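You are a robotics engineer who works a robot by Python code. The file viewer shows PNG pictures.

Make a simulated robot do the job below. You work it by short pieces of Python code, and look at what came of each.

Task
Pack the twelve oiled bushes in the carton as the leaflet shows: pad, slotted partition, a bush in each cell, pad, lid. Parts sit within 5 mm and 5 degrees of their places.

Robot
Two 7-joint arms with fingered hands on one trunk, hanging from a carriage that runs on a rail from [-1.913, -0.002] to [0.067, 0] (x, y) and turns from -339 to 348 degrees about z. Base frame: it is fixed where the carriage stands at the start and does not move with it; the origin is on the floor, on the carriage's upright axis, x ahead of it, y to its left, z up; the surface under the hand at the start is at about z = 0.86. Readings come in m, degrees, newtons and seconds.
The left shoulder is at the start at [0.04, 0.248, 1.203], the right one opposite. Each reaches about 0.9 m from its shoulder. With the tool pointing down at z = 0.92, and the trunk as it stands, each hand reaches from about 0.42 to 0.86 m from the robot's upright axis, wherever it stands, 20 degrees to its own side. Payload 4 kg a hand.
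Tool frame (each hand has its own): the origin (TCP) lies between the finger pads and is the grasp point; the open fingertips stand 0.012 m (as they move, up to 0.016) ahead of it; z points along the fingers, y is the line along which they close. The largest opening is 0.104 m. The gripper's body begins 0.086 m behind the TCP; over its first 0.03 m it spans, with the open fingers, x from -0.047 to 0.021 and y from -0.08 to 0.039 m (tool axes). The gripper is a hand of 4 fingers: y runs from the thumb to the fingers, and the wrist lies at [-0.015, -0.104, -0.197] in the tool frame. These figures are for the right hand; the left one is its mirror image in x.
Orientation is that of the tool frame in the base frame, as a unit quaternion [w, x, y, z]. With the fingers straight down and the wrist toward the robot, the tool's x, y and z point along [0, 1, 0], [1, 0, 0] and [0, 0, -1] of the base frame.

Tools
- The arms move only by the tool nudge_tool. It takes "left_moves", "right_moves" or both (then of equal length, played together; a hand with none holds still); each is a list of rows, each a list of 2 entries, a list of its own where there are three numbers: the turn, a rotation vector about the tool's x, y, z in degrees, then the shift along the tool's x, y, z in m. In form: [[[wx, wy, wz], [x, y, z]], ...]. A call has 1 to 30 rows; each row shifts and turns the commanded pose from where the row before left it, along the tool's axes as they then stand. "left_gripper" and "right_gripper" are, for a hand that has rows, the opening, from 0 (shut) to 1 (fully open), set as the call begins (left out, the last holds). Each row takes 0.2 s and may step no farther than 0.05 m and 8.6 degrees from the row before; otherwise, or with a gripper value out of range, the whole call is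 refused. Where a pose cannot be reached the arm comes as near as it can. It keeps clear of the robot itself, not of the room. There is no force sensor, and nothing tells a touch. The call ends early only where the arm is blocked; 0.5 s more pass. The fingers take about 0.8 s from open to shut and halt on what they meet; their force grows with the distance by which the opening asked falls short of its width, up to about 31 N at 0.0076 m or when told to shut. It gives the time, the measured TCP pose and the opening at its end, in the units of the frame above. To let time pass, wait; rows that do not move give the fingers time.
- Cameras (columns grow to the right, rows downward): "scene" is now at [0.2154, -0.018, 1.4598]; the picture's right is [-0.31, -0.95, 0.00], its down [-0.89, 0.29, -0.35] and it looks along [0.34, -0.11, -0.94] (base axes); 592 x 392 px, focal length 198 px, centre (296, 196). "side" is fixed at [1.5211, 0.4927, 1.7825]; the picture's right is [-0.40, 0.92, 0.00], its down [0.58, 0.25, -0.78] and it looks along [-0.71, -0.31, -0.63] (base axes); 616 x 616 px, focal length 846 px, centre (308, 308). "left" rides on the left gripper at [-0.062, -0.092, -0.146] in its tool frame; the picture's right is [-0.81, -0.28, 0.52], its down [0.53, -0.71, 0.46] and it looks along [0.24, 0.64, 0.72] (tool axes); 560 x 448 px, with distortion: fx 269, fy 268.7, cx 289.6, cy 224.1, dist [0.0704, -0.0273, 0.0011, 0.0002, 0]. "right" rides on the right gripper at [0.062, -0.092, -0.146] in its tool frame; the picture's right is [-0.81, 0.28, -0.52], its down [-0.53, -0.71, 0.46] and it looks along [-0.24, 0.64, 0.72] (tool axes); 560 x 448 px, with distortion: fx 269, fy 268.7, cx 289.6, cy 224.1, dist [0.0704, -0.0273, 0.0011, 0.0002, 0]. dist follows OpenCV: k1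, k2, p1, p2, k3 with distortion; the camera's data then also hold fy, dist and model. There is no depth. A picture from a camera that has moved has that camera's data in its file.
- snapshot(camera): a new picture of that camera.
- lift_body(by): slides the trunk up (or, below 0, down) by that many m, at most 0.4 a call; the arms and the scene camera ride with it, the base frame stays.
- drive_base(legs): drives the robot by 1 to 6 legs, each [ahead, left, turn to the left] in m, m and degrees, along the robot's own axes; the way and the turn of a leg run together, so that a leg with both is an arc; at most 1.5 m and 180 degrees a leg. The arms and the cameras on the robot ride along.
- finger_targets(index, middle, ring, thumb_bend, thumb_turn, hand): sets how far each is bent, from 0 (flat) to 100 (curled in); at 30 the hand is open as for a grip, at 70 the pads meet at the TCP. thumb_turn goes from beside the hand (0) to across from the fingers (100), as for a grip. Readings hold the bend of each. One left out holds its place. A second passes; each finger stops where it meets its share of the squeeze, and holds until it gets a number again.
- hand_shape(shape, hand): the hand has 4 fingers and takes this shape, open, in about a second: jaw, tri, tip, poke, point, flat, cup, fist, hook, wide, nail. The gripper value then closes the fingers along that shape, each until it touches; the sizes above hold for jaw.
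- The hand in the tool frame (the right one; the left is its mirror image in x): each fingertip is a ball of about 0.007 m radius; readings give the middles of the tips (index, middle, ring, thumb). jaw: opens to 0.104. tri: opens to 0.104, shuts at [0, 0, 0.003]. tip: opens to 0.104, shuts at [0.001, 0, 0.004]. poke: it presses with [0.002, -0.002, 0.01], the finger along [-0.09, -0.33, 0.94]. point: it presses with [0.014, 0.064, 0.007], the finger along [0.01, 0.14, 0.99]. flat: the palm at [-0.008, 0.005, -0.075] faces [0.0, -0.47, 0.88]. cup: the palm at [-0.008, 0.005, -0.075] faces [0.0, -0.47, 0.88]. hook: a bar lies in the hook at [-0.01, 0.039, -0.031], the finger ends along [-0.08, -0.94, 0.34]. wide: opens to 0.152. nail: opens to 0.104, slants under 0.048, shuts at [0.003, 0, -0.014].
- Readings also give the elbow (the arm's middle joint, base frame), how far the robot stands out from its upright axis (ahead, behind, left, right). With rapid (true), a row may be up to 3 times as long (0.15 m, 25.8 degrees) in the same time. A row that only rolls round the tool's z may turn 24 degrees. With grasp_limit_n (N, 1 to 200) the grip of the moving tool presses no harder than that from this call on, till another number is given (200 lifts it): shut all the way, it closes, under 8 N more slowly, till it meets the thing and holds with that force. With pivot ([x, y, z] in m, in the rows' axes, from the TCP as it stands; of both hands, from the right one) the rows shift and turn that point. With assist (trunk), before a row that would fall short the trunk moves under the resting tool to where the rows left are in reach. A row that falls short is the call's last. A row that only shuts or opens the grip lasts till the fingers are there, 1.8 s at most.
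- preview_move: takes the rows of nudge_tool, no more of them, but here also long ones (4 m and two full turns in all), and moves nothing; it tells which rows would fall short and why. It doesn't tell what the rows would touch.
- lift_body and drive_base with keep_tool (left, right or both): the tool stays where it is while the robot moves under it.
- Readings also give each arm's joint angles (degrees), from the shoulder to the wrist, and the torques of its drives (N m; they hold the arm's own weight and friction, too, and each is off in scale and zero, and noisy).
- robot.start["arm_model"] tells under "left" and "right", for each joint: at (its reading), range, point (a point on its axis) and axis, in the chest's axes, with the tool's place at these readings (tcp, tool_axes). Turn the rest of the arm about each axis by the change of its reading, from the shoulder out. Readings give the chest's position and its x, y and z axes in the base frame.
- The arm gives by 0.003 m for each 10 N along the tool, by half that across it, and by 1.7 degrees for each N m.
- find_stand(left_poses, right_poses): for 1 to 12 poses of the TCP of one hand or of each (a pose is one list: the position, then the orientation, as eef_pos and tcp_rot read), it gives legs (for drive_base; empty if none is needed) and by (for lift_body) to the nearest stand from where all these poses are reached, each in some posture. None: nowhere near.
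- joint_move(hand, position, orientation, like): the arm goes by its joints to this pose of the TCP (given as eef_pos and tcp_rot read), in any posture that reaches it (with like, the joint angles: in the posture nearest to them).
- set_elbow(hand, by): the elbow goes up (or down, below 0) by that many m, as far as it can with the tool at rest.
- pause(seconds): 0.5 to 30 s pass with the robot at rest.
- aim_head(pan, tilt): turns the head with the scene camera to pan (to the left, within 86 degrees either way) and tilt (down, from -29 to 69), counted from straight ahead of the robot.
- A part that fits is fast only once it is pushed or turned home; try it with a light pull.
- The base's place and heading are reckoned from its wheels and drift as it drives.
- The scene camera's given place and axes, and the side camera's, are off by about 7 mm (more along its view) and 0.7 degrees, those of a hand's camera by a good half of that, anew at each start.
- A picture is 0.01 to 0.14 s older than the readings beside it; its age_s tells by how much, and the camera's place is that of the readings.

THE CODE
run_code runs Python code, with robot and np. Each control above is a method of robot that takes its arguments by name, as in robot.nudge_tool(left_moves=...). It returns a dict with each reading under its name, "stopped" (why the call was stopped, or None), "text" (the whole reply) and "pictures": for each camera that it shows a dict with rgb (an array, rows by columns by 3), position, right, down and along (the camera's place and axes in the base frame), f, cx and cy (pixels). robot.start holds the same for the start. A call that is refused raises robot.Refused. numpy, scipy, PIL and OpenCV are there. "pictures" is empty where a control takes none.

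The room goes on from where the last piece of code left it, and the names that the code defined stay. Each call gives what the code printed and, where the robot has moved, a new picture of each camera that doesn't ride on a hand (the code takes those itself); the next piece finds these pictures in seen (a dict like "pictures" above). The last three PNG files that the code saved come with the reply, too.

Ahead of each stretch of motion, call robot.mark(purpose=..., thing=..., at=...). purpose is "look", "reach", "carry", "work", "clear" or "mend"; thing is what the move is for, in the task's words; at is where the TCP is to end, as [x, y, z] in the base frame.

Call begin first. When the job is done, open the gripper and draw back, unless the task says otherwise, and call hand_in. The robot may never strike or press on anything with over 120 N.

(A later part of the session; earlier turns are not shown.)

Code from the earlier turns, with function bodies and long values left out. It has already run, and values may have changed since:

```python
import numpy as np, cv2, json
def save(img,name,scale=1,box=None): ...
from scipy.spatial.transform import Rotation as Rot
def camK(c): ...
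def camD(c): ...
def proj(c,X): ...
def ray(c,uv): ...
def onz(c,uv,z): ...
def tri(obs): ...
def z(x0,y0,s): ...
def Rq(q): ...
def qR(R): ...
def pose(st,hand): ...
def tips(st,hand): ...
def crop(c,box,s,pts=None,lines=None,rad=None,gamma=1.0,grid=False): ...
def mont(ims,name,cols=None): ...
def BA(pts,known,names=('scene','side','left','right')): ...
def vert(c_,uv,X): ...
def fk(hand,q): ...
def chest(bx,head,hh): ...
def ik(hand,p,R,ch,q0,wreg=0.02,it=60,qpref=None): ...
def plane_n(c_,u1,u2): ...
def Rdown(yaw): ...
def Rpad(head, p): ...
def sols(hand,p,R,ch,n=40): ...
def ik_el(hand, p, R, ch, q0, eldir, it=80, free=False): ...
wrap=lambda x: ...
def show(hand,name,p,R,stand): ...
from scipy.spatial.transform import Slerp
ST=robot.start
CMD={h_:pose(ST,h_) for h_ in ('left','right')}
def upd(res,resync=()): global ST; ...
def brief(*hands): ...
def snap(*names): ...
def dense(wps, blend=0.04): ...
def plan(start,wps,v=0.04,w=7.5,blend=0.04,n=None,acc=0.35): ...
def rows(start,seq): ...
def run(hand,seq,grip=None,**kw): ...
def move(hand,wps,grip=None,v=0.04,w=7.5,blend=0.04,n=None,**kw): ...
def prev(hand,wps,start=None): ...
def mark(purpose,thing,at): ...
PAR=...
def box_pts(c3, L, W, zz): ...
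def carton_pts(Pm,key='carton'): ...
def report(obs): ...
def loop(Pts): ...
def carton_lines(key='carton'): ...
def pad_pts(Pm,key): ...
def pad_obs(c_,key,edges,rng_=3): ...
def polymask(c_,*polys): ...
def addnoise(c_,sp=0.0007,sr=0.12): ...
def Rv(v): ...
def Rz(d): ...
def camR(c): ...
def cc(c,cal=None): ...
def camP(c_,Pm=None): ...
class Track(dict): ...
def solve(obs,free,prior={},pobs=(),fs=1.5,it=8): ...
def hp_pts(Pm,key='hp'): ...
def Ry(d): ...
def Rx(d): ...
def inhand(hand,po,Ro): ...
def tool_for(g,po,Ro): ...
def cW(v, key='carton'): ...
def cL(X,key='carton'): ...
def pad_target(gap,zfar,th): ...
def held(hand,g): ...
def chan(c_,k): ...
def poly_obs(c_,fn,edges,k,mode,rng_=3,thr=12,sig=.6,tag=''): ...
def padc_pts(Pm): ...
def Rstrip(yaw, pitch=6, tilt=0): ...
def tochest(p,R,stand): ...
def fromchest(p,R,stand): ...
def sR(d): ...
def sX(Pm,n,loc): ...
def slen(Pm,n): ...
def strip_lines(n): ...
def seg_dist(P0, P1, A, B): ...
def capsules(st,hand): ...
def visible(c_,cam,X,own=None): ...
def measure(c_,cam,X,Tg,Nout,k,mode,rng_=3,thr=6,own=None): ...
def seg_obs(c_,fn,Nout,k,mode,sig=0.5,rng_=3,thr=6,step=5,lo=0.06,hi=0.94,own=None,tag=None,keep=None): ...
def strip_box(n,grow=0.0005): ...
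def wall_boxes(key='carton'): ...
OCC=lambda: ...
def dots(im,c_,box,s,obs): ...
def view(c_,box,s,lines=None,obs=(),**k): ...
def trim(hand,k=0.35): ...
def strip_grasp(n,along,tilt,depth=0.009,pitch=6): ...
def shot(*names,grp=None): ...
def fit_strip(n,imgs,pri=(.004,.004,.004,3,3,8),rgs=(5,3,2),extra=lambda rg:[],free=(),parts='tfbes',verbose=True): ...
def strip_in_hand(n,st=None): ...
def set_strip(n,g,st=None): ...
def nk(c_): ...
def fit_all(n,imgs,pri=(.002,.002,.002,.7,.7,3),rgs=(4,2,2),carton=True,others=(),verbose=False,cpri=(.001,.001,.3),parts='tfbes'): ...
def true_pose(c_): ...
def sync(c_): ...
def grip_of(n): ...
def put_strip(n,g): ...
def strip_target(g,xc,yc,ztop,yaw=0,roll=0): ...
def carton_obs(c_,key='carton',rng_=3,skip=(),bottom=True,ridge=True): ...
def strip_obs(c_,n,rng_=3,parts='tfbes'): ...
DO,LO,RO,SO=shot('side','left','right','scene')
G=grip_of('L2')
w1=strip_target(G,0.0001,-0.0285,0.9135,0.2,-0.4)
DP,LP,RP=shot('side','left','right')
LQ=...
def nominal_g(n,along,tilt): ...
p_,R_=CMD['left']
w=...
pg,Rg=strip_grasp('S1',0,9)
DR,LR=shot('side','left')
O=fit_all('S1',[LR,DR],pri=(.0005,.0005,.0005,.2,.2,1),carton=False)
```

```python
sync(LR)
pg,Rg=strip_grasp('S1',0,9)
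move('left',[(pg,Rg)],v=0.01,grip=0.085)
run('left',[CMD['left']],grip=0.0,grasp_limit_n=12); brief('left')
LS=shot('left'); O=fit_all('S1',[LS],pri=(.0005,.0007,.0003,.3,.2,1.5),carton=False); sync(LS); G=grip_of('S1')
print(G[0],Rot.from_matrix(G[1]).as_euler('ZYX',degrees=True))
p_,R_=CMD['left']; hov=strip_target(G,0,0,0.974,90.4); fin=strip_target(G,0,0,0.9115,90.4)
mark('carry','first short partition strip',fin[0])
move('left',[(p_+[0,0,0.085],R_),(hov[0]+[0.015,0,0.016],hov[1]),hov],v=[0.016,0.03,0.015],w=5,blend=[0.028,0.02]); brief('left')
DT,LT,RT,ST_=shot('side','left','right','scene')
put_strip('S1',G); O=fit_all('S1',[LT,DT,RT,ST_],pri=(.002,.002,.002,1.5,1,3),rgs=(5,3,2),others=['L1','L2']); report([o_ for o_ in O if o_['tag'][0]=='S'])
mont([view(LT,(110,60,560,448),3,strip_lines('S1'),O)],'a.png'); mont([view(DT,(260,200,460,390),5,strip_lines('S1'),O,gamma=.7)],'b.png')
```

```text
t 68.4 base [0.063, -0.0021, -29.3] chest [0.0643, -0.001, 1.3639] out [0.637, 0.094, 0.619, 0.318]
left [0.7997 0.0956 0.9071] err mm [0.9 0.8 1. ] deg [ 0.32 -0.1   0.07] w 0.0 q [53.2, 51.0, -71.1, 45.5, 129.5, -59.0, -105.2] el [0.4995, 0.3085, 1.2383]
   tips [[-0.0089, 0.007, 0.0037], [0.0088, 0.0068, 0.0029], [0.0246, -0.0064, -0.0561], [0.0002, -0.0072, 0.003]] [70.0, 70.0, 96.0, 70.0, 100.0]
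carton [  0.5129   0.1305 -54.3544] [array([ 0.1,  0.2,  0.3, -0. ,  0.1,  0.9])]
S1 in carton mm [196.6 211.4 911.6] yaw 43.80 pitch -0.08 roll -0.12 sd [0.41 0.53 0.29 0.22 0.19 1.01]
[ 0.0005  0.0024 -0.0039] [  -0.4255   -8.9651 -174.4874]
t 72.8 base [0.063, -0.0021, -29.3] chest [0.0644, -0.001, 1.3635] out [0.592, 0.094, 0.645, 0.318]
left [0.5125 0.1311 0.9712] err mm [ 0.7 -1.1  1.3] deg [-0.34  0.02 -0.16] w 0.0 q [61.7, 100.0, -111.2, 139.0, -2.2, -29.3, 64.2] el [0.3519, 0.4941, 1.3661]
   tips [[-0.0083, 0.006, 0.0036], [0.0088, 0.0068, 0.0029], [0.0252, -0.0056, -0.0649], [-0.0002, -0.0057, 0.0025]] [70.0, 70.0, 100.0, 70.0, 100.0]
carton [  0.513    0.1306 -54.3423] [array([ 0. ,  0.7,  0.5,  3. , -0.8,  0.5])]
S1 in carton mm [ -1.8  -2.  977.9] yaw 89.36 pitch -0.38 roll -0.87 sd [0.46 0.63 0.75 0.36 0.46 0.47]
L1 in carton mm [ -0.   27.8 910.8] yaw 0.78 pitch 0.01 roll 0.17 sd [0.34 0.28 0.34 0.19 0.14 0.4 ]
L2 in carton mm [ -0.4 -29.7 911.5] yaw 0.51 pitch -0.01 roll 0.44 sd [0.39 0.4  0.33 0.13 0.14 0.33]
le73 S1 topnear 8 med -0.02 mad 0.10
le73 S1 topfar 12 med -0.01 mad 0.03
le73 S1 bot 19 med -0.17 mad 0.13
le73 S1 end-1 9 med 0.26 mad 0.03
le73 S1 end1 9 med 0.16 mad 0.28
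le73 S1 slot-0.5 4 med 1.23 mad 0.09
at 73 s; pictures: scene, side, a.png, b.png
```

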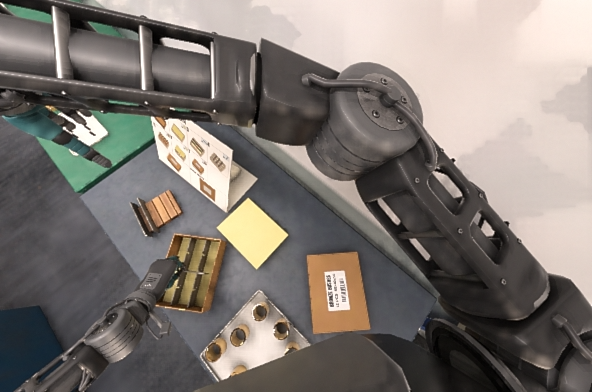

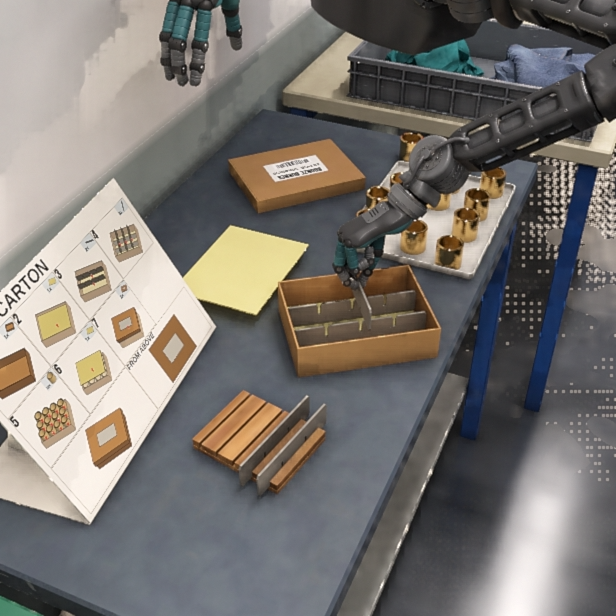

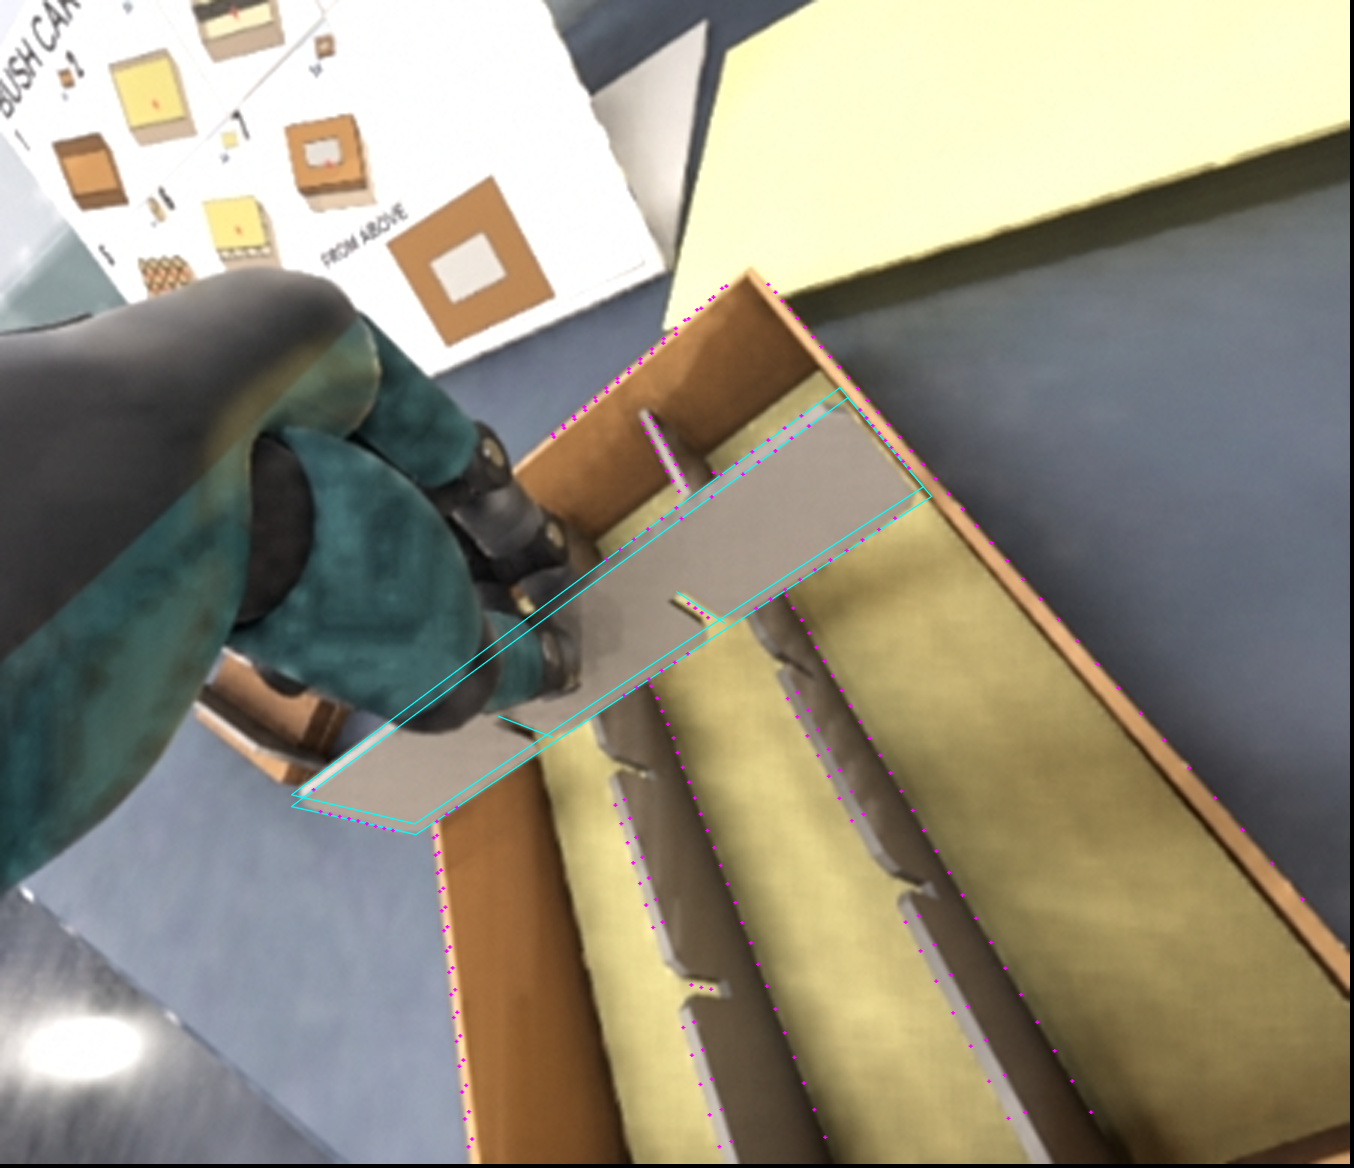

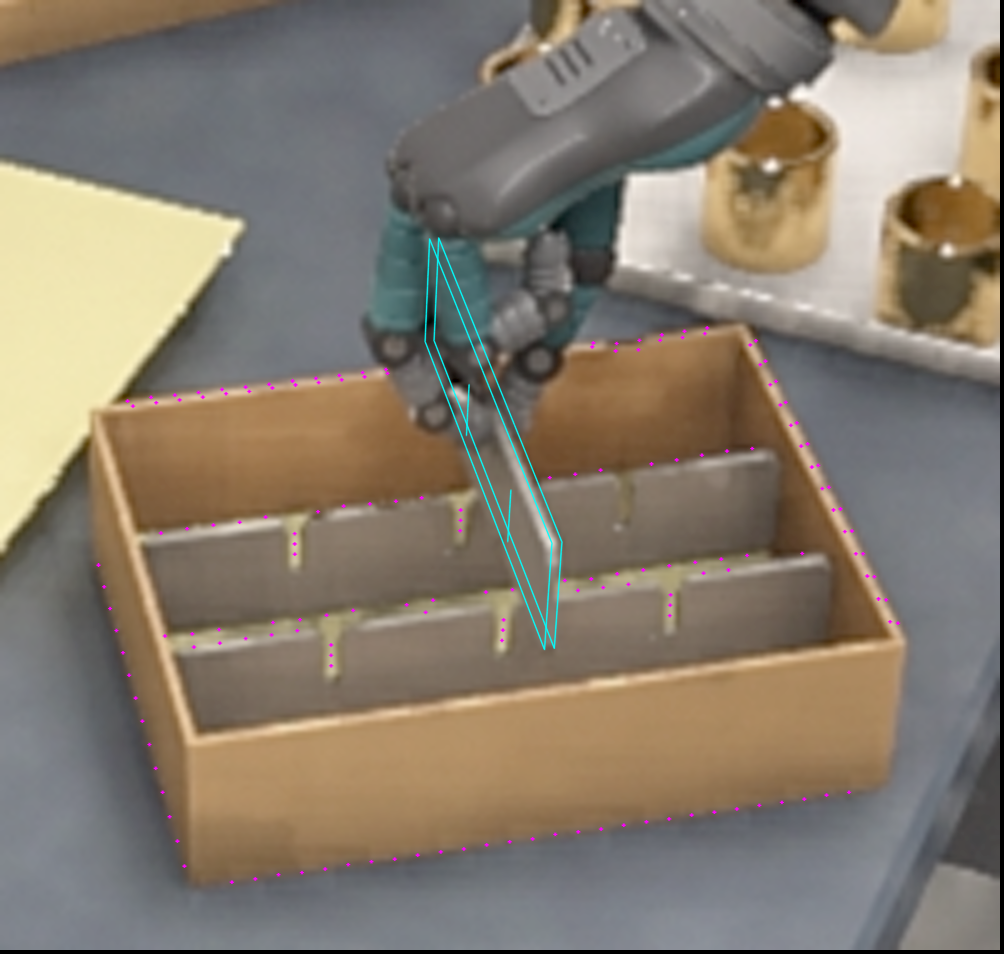

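```python
def strip_obs(c_,n,rng_=3,parts='tfbes'):
    cam=camP(c_); d=PAR['s'+n]; R=sR(d); cl=(cam['position']-d[:3])@R; sy=np.sign(cl[1]); L=slen(PAR,n)/2; Hh,t,pt=PAR['sdim'][2:]
    incar=np.abs(cL(d[:3])[:2]).max()<0.1
    tpx=np.linalg.norm(np.diff(proj(cam,sX(PAR,n,[[0,-t/2,0],[0,t/2,0]])),axis=0)); hpx=Hh*abs(cl[1])/np.linalg.norm(cl)**2*cam['f']
    slots=np.array((-1,0,1) if n[0]=='L' else (-.5,.5)); ch=0.007
    away=lambda u:np.abs((2*u[:,None]-1)*(L-ch)-slots*pt).min(1)>0.008
    def ln(y,zz,a0=-1): return lambda Pm:sX(Pm,n,[[a0*(slen(Pm,n)/2-ch),y*Pm['sdim'][3]/2,-zz*Pm['sdim'][2]],[slen(Pm,n)/2-ch,y*Pm['sdim'][3]/2,-zz*Pm['sdim'][2]]])
    out=[]; kt=away if (n[0]=='L' or d[2]<0.915) else None; kb=away if n[0]=='S' else None; kw=dict(own=n,lo=.01,hi=.99)
    if 't' in parts:
        if tpx<3.2:
            if incar and n[0]=='S' and c_['name']=='side':
                st_=c_.pop('st'); out+=seg_obs(c_,ln(0,0,0.35),None,'b',2,rng_=rng_,thr=3,tag=n+' ridge',step=3,**kw); c_['st']=st_
            elif not incar or c_['name']!='side' or 'x' in parts: out+=seg_obs(c_,ln(0,0),None,'b',2,rng_=rng_,thr=3,tag=n+' ridge',keep=kt,**kw)
            else: out+=seg_obs(c_,ln(-sy,0),-R[:,1]*sy,'rb',-1,rng_=rng_,thr=5,tag=n+' topfar',keep=kt,sig=1,**kw)
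        else:
            out+=seg_obs(c_,ln(sy,0),R[:,1]*sy,'g',1,rng_=rng_,tag=n+' topnear',keep=kt,**kw)
            if 'f' in parts: out+=seg_obs(c_,ln(-sy,0),-R[:,1]*sy,'rb' if incar else 'col',-1 if incar else 0,rng_=min(rng_,2),tag=n+' topfar',keep=kt,sig=.8,**kw)
    if 'b' in parts and hpx>6: out+=seg_obs(c_,ln(sy,1),None,'col',0,rng_=rng_,thr=4,tag=n+' bot',keep=kb,sig=.7,**kw)
    if 'e' in parts and hpx>8 and not(incar and d[2]<0.945):
        for sx in (-1,1):
            y=-sy if cl[0]*sx>L else sy
            fn=lambda Pm,sx=sx,y=y:sX(Pm,n,[[sx*slen(Pm,n)/2,y*Pm['sdim'][3]/2,-0.007],[sx*slen(Pm,n)/2,y*Pm['sdim'][3]/2,0.004-Pm['sdim'][2]]])
            k2=dict(rng_=min(rng_,2) if incar else rng_,step=3,own=n,tag=n+' end%d'%sx,sig=.7)
            o_=seg_obs(c_,fn,R[:,0]*sx,'rb',-1,thr=6,**k2) if incar else []
            out+=o_ if (o_ and len(o_[0]['uv'])>3) else seg_obs(c_,fn,None,'col',0,thr=4,**k2)
    if 's' in parts and hpx>8 and incar:
        z0,z1=(-0.006,-0.016) if n[0]=='L' else (0.006-Hh,0.016-Hh)
        for k in slots:
            if abs(cl[0]-k*pt)<0.65*abs(cl[1]):
                out+=seg_obs(c_,lambda Pm,k=k:sX(Pm,n,[[k*Pm['sdim'][4],0,z0],[k*Pm['sdim'][4],0,z1]]),None,'gr',2,rng_=max(rng_,3),thr=5,step=2,own=n,tag=n+' slot%g'%k,sig=.7)
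    return out
for c_ in (LT,RT,ST_): PAR[nk(c_)][:]=0
p,R=pose(ST,'left'); PAR['sS1']=np.r_[p+R@G[0],Rot.from_matrix(R@G[1]).as_euler('ZYX',degrees=True)]
for n,y in (('L1',.0283),('L2',-.0286)): PAR['s'+n]=np.r_[cW([0,y,.9113]),PAR['carton'][2]+.55,0,0]
O=fit_all('S1',[LT,DT,RT,ST_],pri=(.0015,.0015,.0012,1.5,.7,2),rgs=(3,2,2),others=['L1','L2']); report([o_ for o_ in O if o_['tag'][0] in 'SL'])
mont([view(LT,(190,160,450,360),5,strip_lines('S1'),O)],'a.png'); mont([view(DT,(320,240,410,350),8,None,O,gamma=.7),view(RT,(0,300,140,448),6,strip_lines('S1'),O,gamma=.7)],'b.png')
```

```text
carton [  0.513    0.1305 -54.367 ] [array([ 0.1,  0.6,  0.5,  2.9, -0.6,  0.7])]
S1 in carton mm [  0.2  -0.4 975.6] yaw 89.76 pitch -0.70 roll -0.22 sd [0.31 0.38 0.44 0.27 0.35 0.4 ]
L1 in carton mm [ -0.1  27.7 911. ] yaw 0.72 pitch 0.01 roll 0.23 sd [0.35 0.27 0.38 0.17 0.14 0.39]
L2 in carton mm [ -0.3 -29.4 911.2] yaw 0.63 pitch 0.00 roll 0.29 sd [0.39 0.4  0.35 0.12 0.14 0.33]
le73 S1 topnear 7 med -0.12 mad 0.07
le73 S1 topfar 13 med -0.12 mad 0.09
le73 S1 bot 18 med -0.12 mad 0.07
le73 S1 end-1 9 med -0.18 mad 0.09
le73 S1 end1 10 med -0.07 mad 0.12
le73 S1 slot-0.5 4 med 0.18 mad 0.04
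le73 L1 topnear 12 med -0.02 mad 0.03
le73 L1 topfar 12 med 0.06 mad 0.05
le73 L1 bot 25 med 0.07 mad 0.12
le73 L1 slot-1 3 med -0.06 mad 0.08
le73 L2 topnear 22 med -0.00 mad 0.08
le73 L2 topfar 22 med 0.09 mad 0.14
le73 L2 bot 28 med -0.00 mad 0.07
si73 S1 ridge 6 med -0.08 mad 0.03
si73 L1 topfar 12 med 0.25 mad 0.13
si73 L1 slot-1 3 med -0.09 mad 0.07
si73 L1 slot0 3 med 0.17 mad 0.05
si73 L1 slot1 3 med -0.04 mad 0.01
si73 L2 topfar 18 med -0.39 mad 0.13
si73 L2 bot 17 med 0.16 mad 0.13
si73 L2 slot0 3 med 0.00 mad 0.01
si73 L2 slot1 3 med 0.04 mad 0.01
ri73 L1 ridge 10 med 0.05 mad 0.05
ri73 L2 ridge 11 med 0.11 mad 0.04
at 73 s; pictures: a.png, b.png
```

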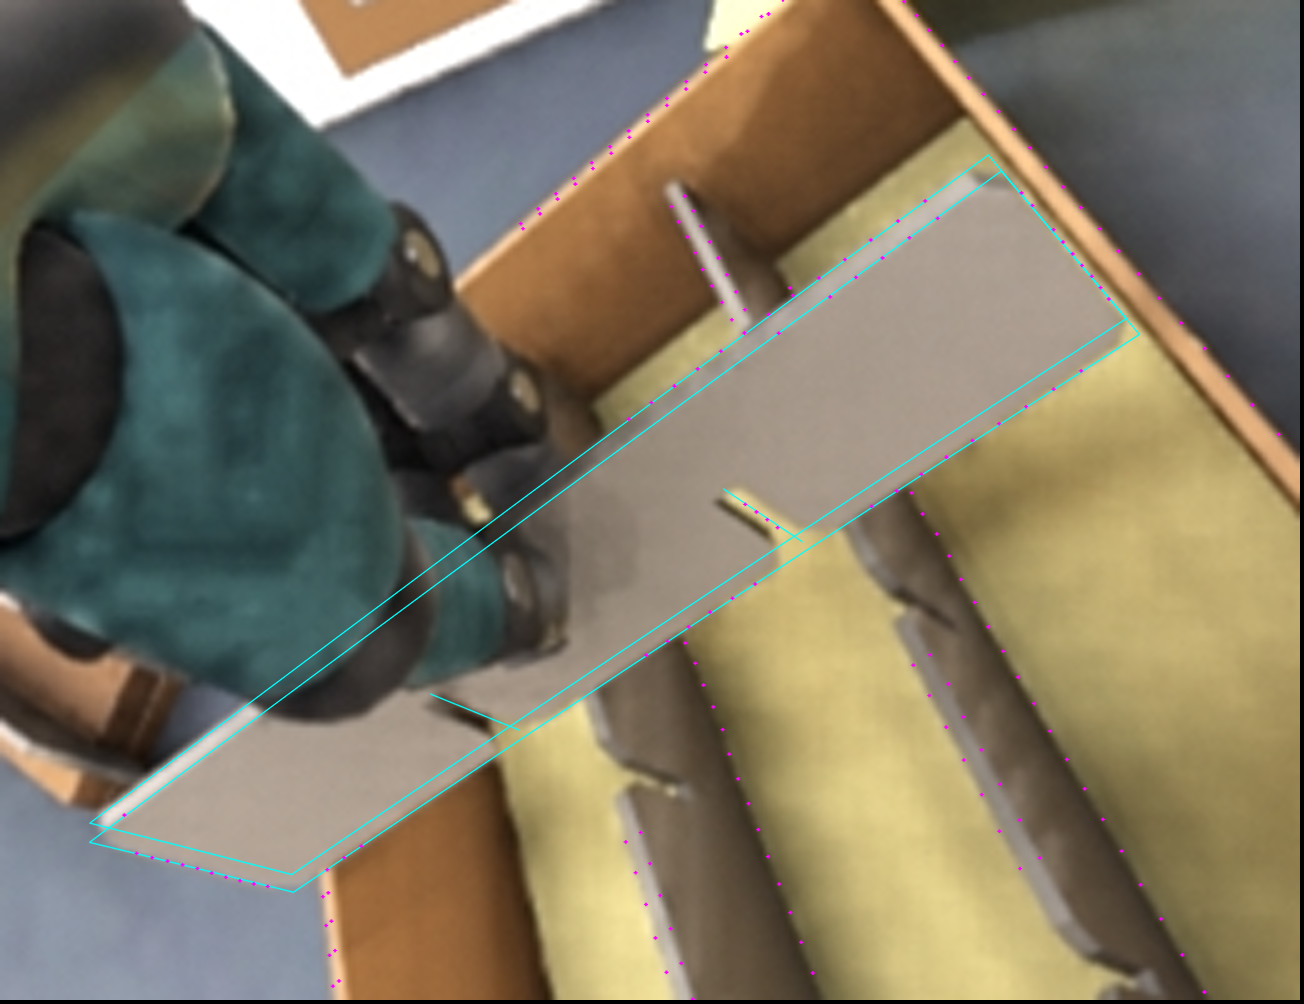

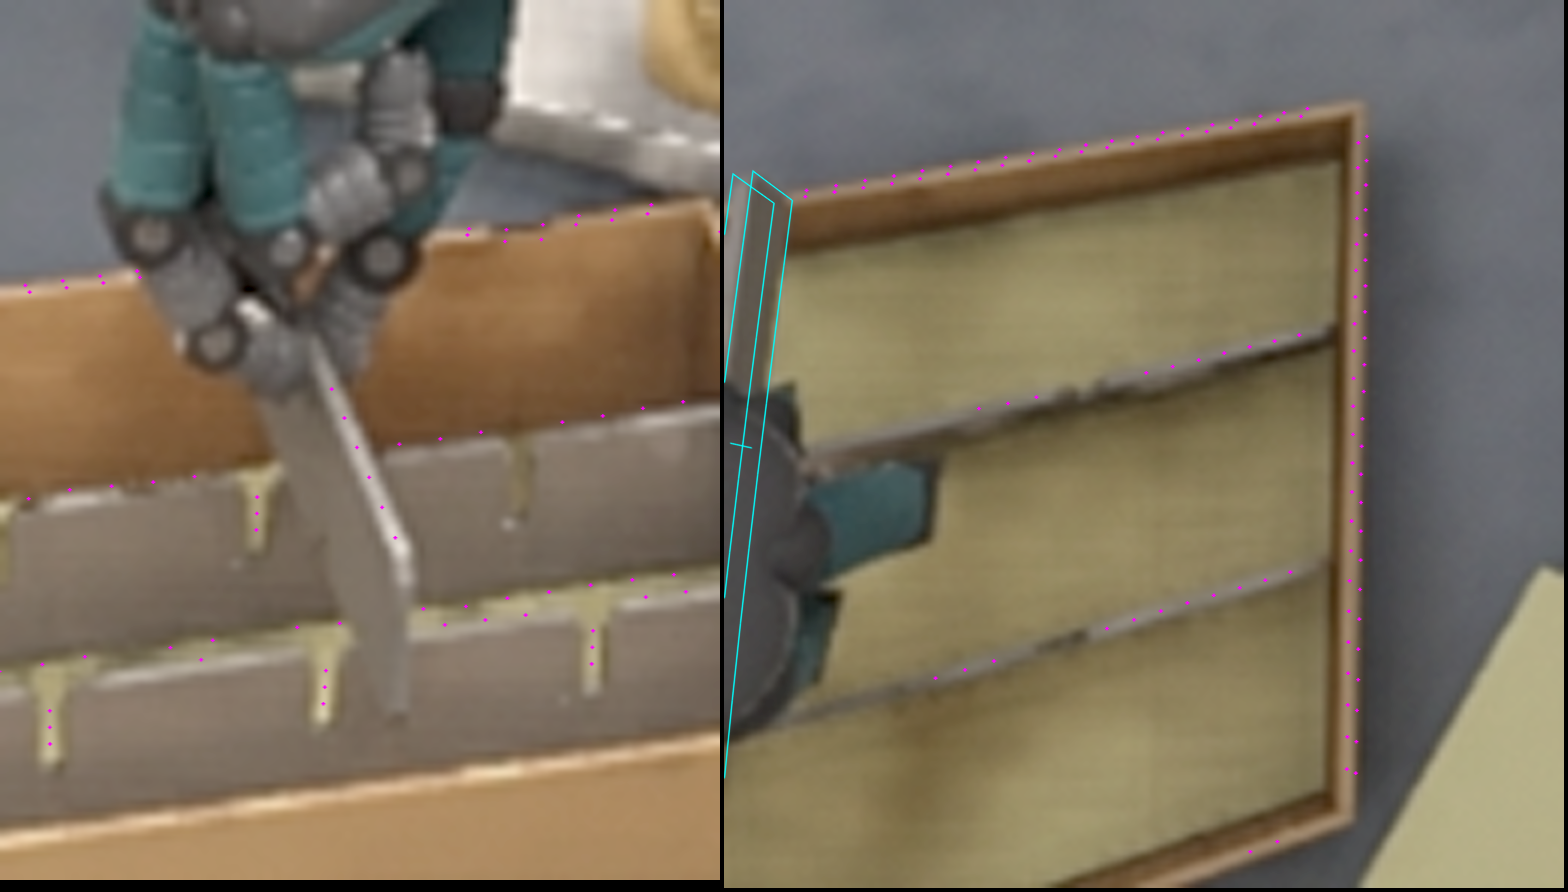

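```python
sync(LT); G=grip_of('S1')
w1=strip_target(G,-0.0002,-0.0005,0.968,90.1); w2=strip_target(G,-0.0002,-0.0005,0.941,90.1)
move('left',[w1,w2],v=[0.005,0.007],blend=0.002); brief('left')
DU,LU,RU=shot('side','left','right')
put_strip('S1',G); O=fit_all('S1',[LU,DU,RU],pri=(.0015,.0015,.0012,1.2,.7,2),rgs=(3,2,2),others=['L1','L2'])
mont([view(LU,(170,130,500,448),4,strip_lines('S1'),O)],'a.png'); mont([view(DU,(290,250,440,370),8,None,O,gamma=.7)],'b.png')
```

```text
t 74.3 base [0.0631, -0.0021, -29.3] chest [0.0644, -0.0011, 1.3635] out [0.592, 0.094, 0.645, 0.318]
left [0.5131 0.1312 0.9355] err mm [ 1.  -1.2 -1.6] deg [ 0.19 -0.11 -0.05] w 0.0 q [61.0, 94.8, -115.2, 134.2, -11.3, -29.8, 73.4] el [0.3733, 0.4865, 1.3531]
   tips [[-0.0083, 0.006, 0.0036], [0.0088, 0.0068, 0.0029], [0.0259, -0.0045, -0.0651], [0.0008, -0.0061, 0.0032]] [70.0, 70.0, 100.0, 70.0, 100.0]
carton [  0.5129   0.1306 -54.3735] [array([ 0.3, -0.1,  1.5,  0.2, -2.4, -0. ])]
S1 in carton mm [  0.8  -0.4 941.7] yaw 89.45 pitch 0.18 roll 3.85 sd [0.45 0.43 0.54 0.38 0.51 0.48]
L1 in carton mm [ -0.1  27.7 910.8] yaw 0.77 pitch 0.00 roll 0.52 sd [0.37 0.31 0.37 0.18 0.14 0.37]
L2 in carton mm [ -0.3 -29.5 911.1] yaw 0.66 pitch 0.00 roll 0.50 sd [0.47 0.54 0.34 0.12 0.14 0.31]
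at 74 s; pictures: scene, side, a.png, b.png
```

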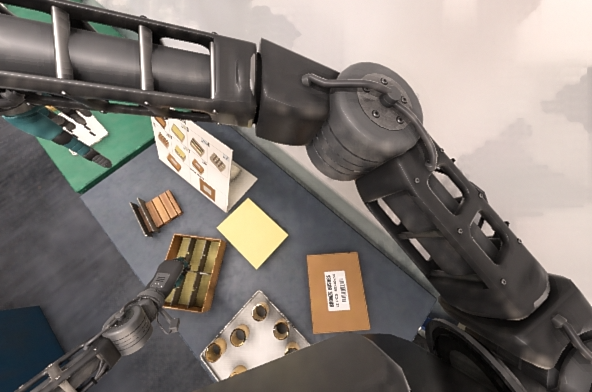

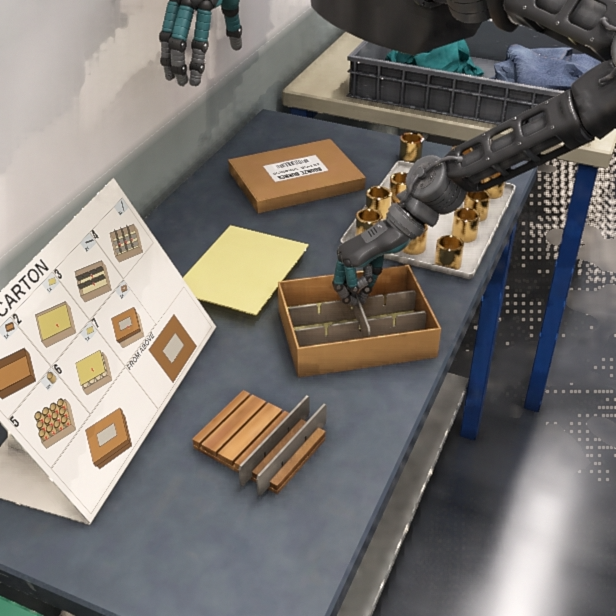

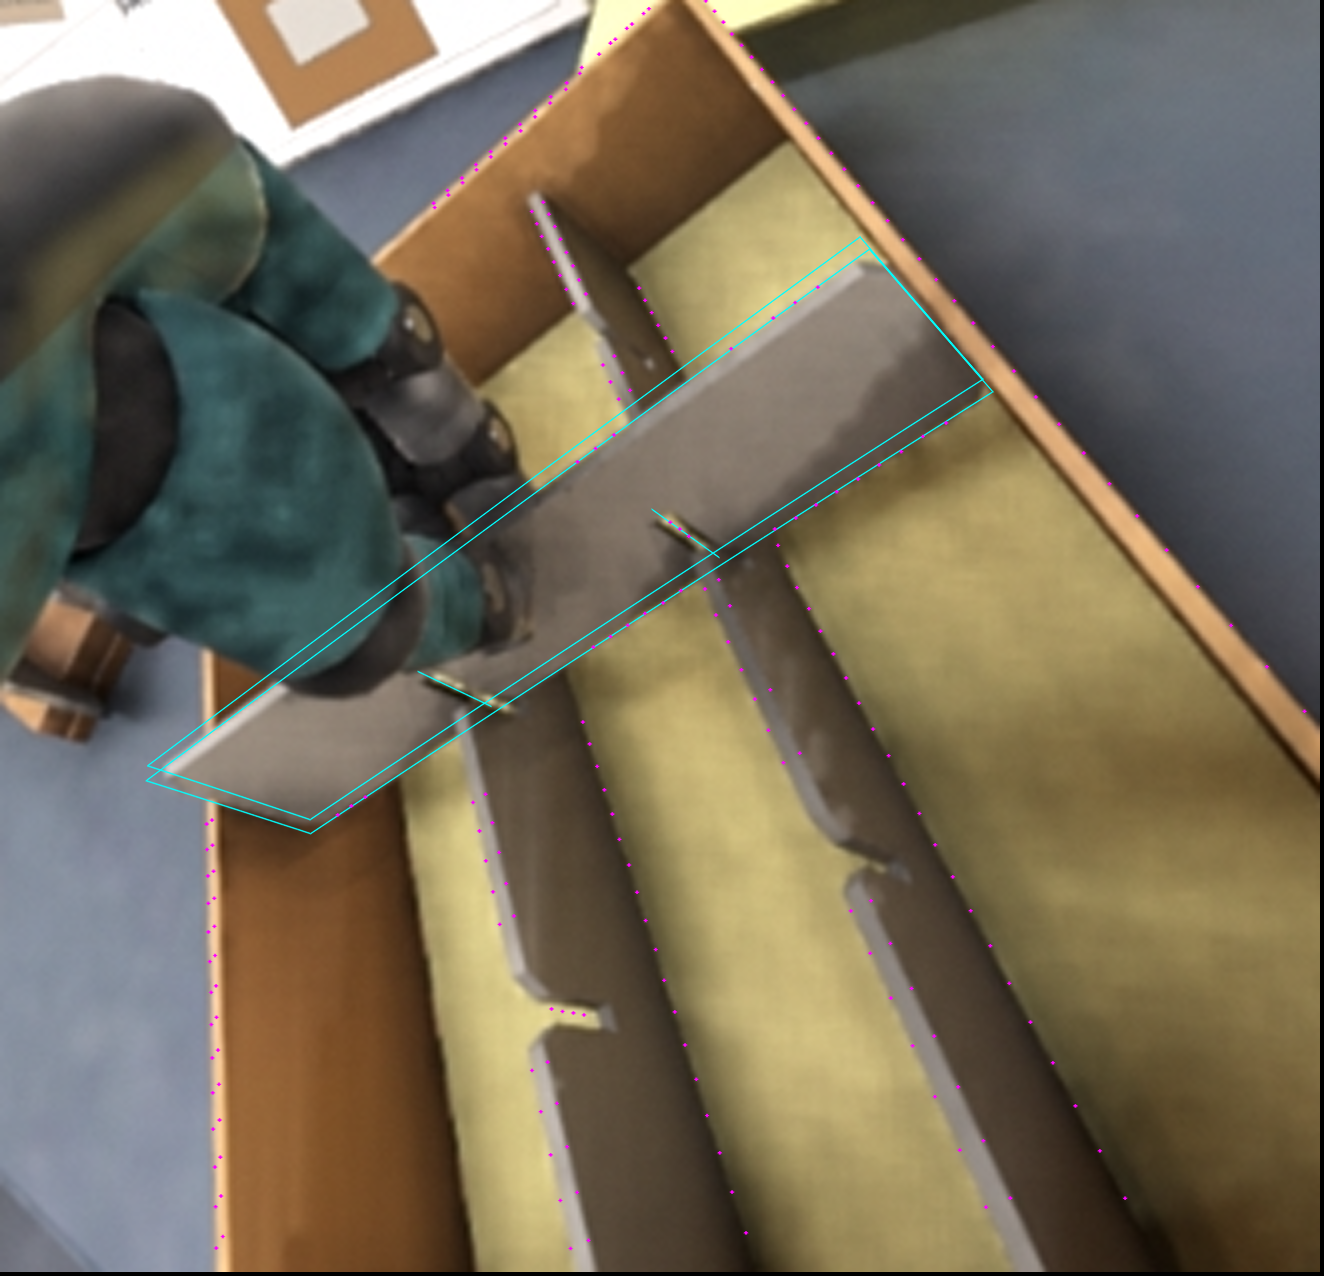

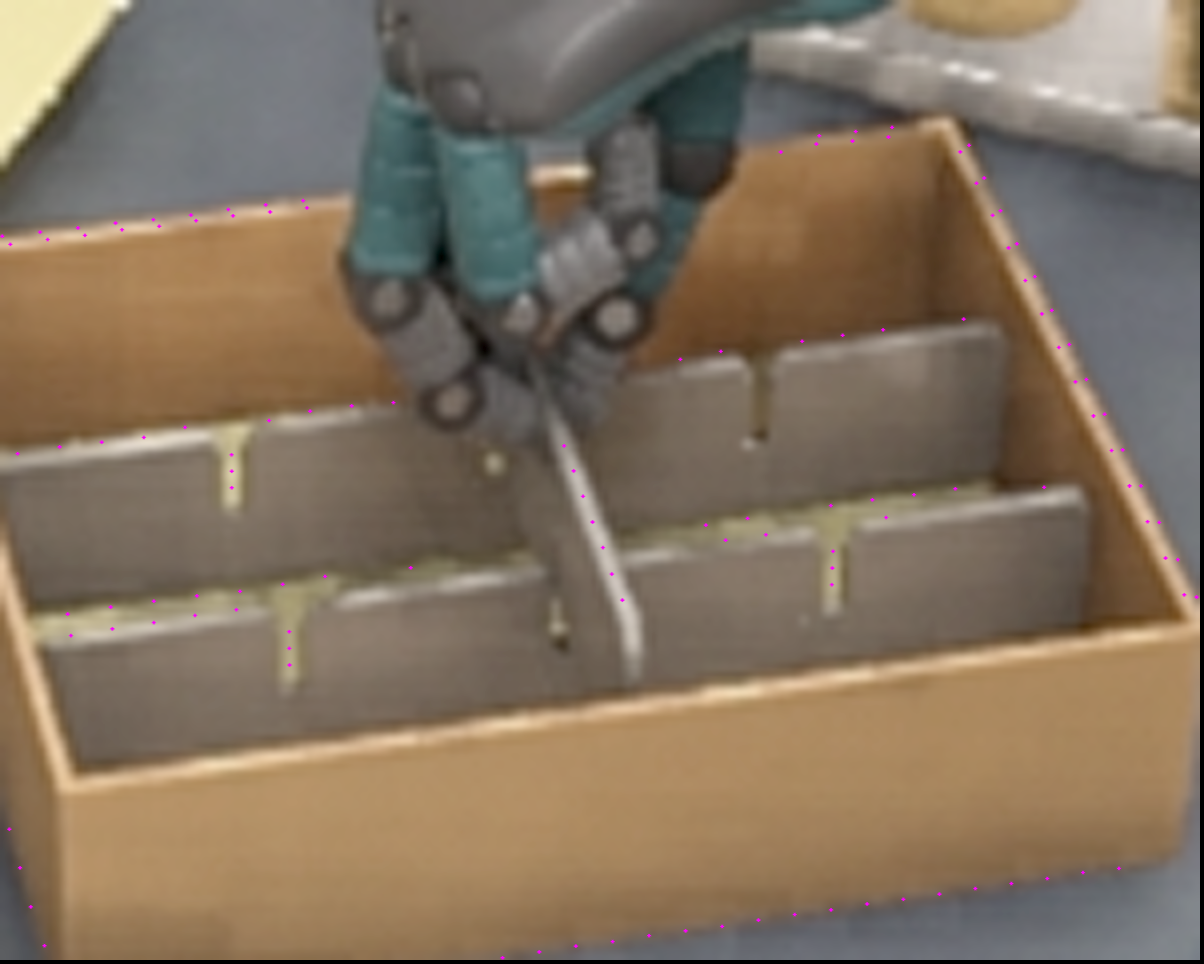

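```python
_so=strip_obs
def strip_obs(c_,n,rng_=3,parts='tfbes'):
    out=_so(c_,n,rng_,parts)
    if np.abs(cL(PAR['s'+n][:3])[:2]).max()<0.1: out=[o_ for o_ in out if 'topnear' not in o_['tag'] or n[0]=='L']
    return out
for c_ in (LU,RU): PAR[nk(c_)][:]=0
put_strip('S1',G); O=fit_all('S1',[LU,DU,RU],pri=(.0015,.0015,.0012,1,.5,1.5),rgs=(3,2,2),others=['L1','L2'])
sync(LU); G=grip_of('S1')
w1=strip_target(G,-0.0002,-0.0007,0.937,90.0); w2=strip_target(G,-0.0002,-0.0007,0.9108,90.0)
print(np.round((w1[0]-CMD['left'][0])*1000,1))
move('left',[w1,w2],v=[0.004,0.006],blend=0.002); brief('left')
DV,LV,RV=shot('side','left','right')
put_strip('S1',G); O=fit_all('S1',[LV,DV,RV],pri=(.0015,.0015,.002,1.2,.7,2),rgs=(3,2,2),others=['L1','L2'])
mont([view(LV,(170,130,500,448),4,strip_lines('S1'),O)],'a.png'); mont([view(DV,(290,250,440,370),8,None,(),gamma=.7)],'b.png')
```

```text
carton [  0.5129   0.1306 -54.3718] [array([ 0.3, -0.2,  1.5,  0.5, -2.3, -0.1])]
S1 in carton mm [  0.1  -0.1 939.6] yaw 89.30 pitch 0.07 roll 0.67 sd [0.48 0.42 0.55 0.36 0.43 0.51]
L1 in carton mm [ -0.   27.7 910.7] yaw 0.75 pitch 0.01 roll 0.55 sd [0.37 0.31 0.37 0.18 0.14 0.37]
L2 in carton mm [ -0.3 -29.5 911.1] yaw 0.65 pitch 0.00 roll 0.52 sd [0.47 0.54 0.34 0.12 0.14 0.32]
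[-0.6 -0.1 -2.6]
t 76.0 base [0.063, -0.0021, -29.3] chest [0.0644, -0.001, 1.3635] out [0.592, 0.094, 0.642, 0.318]
left [0.5118 0.1323 0.9059] err mm [-1.1  1.4 -2.6] deg [-0.3   0.48 -0.05] w 0.0 q [59.4, 90.1, -117.8, 129.8, -21.6, -31.3, 84.3] el [0.3885, 0.4744, 1.3379]
   tips [[-0.0083, 0.006, 0.0036], [0.0093, 0.0071, 0.0048], [0.0259, -0.0045, -0.0651], [0.0008, -0.0061, 0.0032]] [70.0, 70.0, 100.0, 70.0, 100.0]
carton [  0.5124   0.1303 -54.3251] [array([ 0.7,  0. ,  0.6,  0.7, -1.3,  0.7])]
S1 in carton mm [  0.   -0.1 910.2] yaw 89.68 pitch -0.01 roll -0.32 sd [1.25 0.94 0.65 0.42 0.56 0.55]
L1 in carton mm [  0.1  27.8 910.5] yaw 0.71 pitch 0.01 roll 0.59 sd [0.39 0.31 0.36 0.2  0.14 0.35]
L2 in carton mm [ -0.2 -29.5 910.9] yaw 0.65 pitch 0.00 roll 0.47 sd [0.47 0.54 0.33 0.12 0.13 0.31]
at 76 s; pictures: scene, side, a.png, b.png
```

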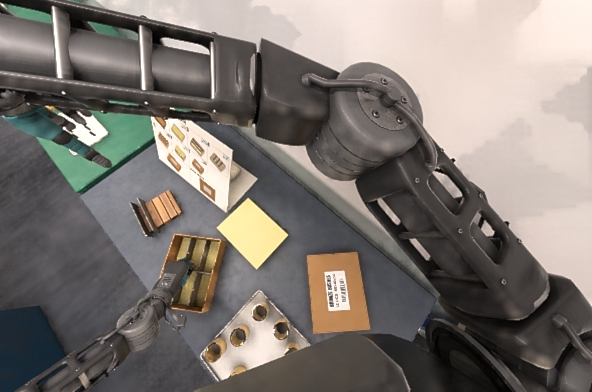

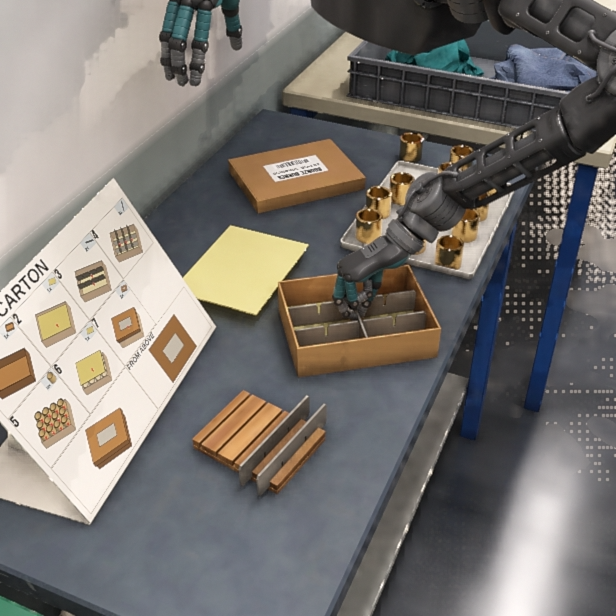

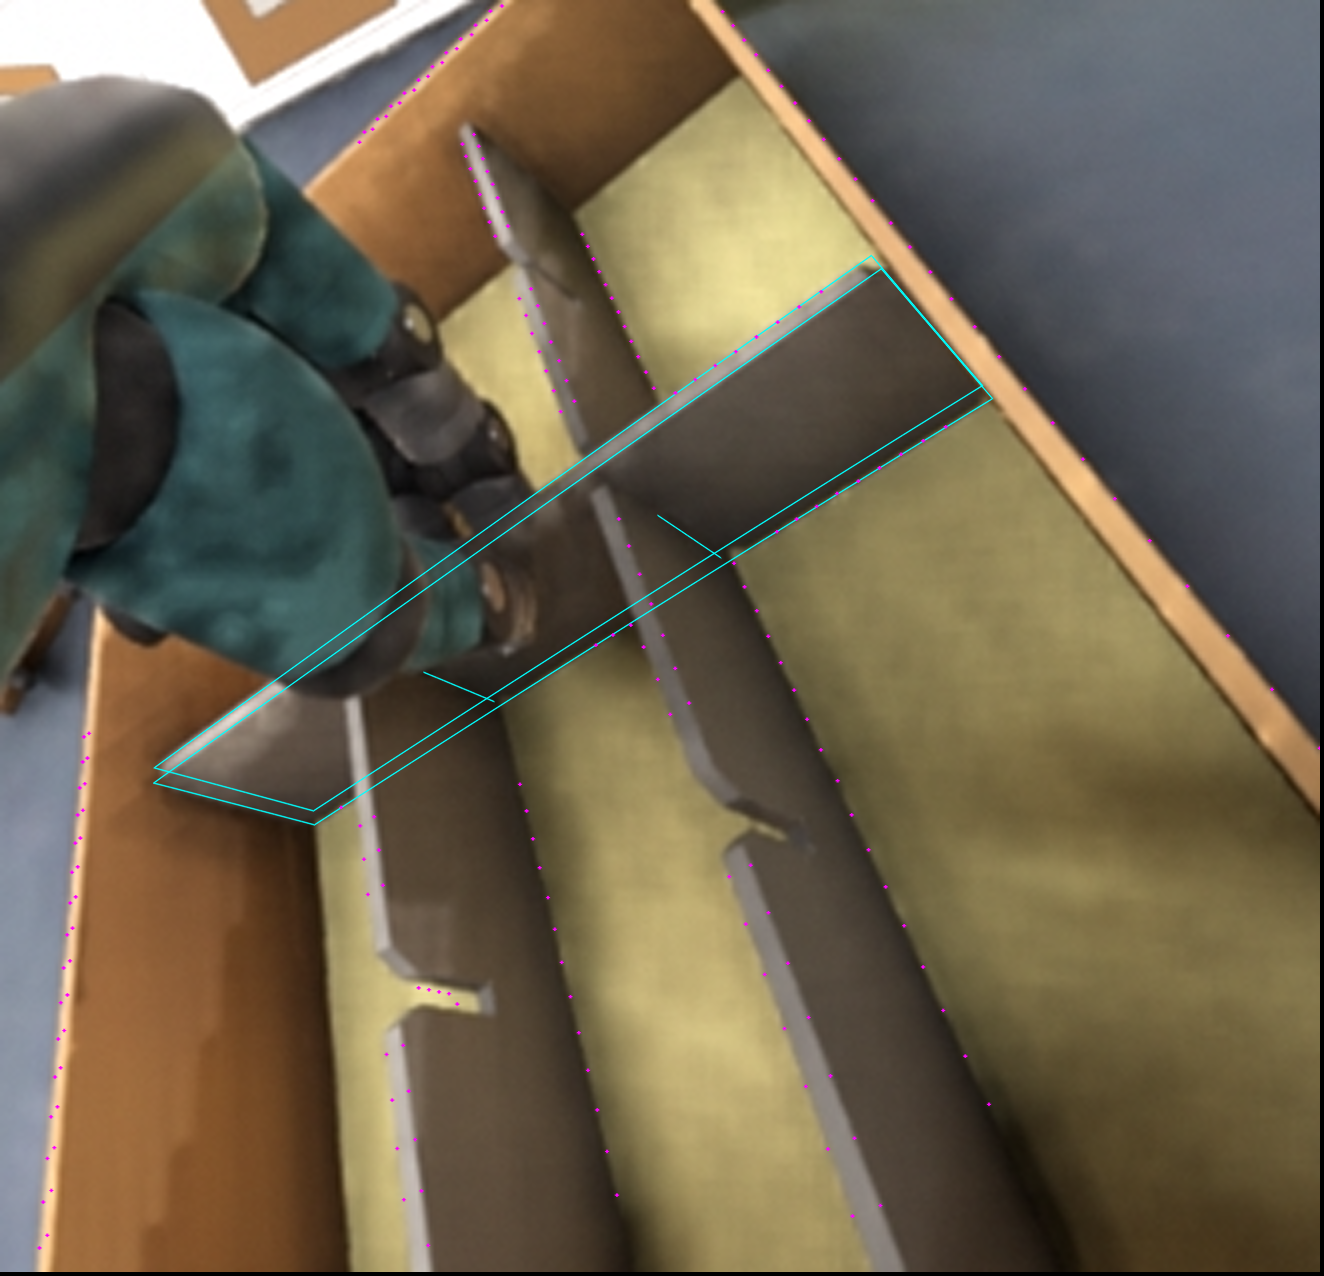

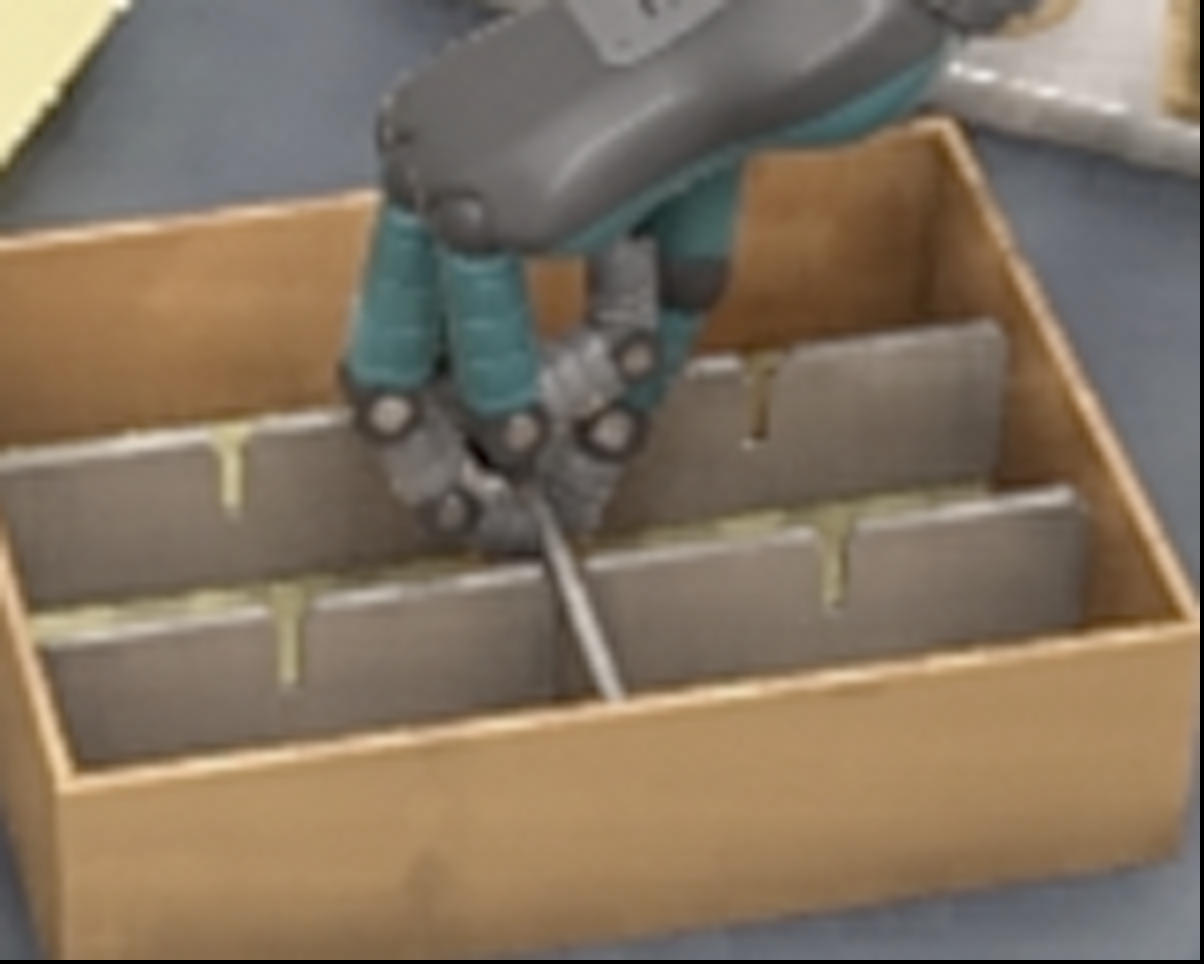

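```python
def fetch_short(n,tilt,thing):
    global G
    p_,R_=CMD['left']; pg,Rg=strip_grasp(n,0,tilt)
    mark('reach',thing,pg)
    move('left',[(p_+[0,0,0.07],R_),(pg+[0,0,0.06],Rg),(pg+[0,0,0.022],Rg)],v=[0.016,0.035,0.02],w=5,blend=[0.035,0.035]); brief('left')
    D_,L_=shot('side','left'); O=fit_all(n,[L_,D_],pri=(.0006,.0006,.0005,.2,.2,1),carton=False); sync(L_)
    pg,Rg=strip_grasp(n,0,tilt)
    assert np.linalg.norm(PAR[nk(L_)][:3])<0.0025
    move('left',[(pg,Rg)],v=0.01,grip=0.085)
    run('left',[CMD['left']],grip=0.0,grasp_limit_n=12); brief('left')
    L_=shot('left'); O=fit_all(n,[L_],pri=(.0005,.0007,.0003,.3,.2,1),carton=False); sync(L_); G=grip_of(n)
    print(G[0],Rot.from_matrix(G[1]).as_euler('ZYX',degrees=True)); return L_,O
sync(LV)
mark('clear','first short partition strip',CMD['left'][0]+[0,0,.05])
run('left',[CMD['left']],grip=0.095)
LW,O=fetch_short('S2',12,'second short partition strip')
mont([view(LW,(140,130,500,448),3,strip_lines('S2'),O)],'a.png')
```

```text
t 81.5 base [0.063, -0.0021, -29.3] chest [0.0643, -0.001, 1.3635] out [0.625, 0.094, 0.644, 0.318]
left [0.8032 0.1223 0.927 ] err mm [-0.6 -1.9 -0.8] deg [-0.21 -0.05  0.03] w 0.0074 q [50.6, 56.7, -67.2, 51.2, 129.3, -58.5, -106.7] el [0.4871, 0.3397, 1.2445]
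   tips [[-0.0085, 0.0111, 0.0042], [0.0085, 0.0119, 0.0041], [0.0243, -0.0068, -0.0561], [0.0004, -0.0134, 0.0033]] [66.0, 65.0, 95.0, 67.0, 100.0]
carton [  0.5124   0.1303 -54.3251] [array([-0. , -0.5,  0.1, -0.7,  0.1, -0.2])]
S2 in carton mm [175.5 233.4 911.5] yaw 44.00 pitch -0.07 roll -0.51 sd [0.41 0.32 0.4  0.15 0.17 0.63]
t 83.8 base [0.0631, -0.0021, -29.3] chest [0.0644, -0.001, 1.3635] out [0.622, 0.094, 0.646, 0.318]
left [0.8038 0.1252 0.9071] err mm [0.1 0.9 1.2] deg [-0.23 -0.05  0.19] w 0.0 q [49.3, 53.9, -66.3, 46.6, 129.6, -59.0, -109.7] el [0.4902, 0.328, 1.2358]
   tips [[-0.0091, 0.0054, 0.0039], [0.0083, 0.0058, 0.0042], [0.0248, -0.0058, -0.0613], [0.0, -0.0071, 0.0034]] [70.0, 70.0, 99.0, 70.0, 100.0]
carton [  0.5124   0.1303 -54.3251] [array([-0.7, -0.3, -0. , -0.3,  0.9, -1.2])]
S2 in carton mm [175.4 234.  911.5] yaw 44.14 pitch -0.12 roll -0.08 sd [0.41 0.56 0.3  0.28 0.2  0.85]
[ 0.003   0.0006 -0.0037] [  -1.2633  -11.8641 -173.7379]
at 84 s; pictures: scene, side, a.png
```

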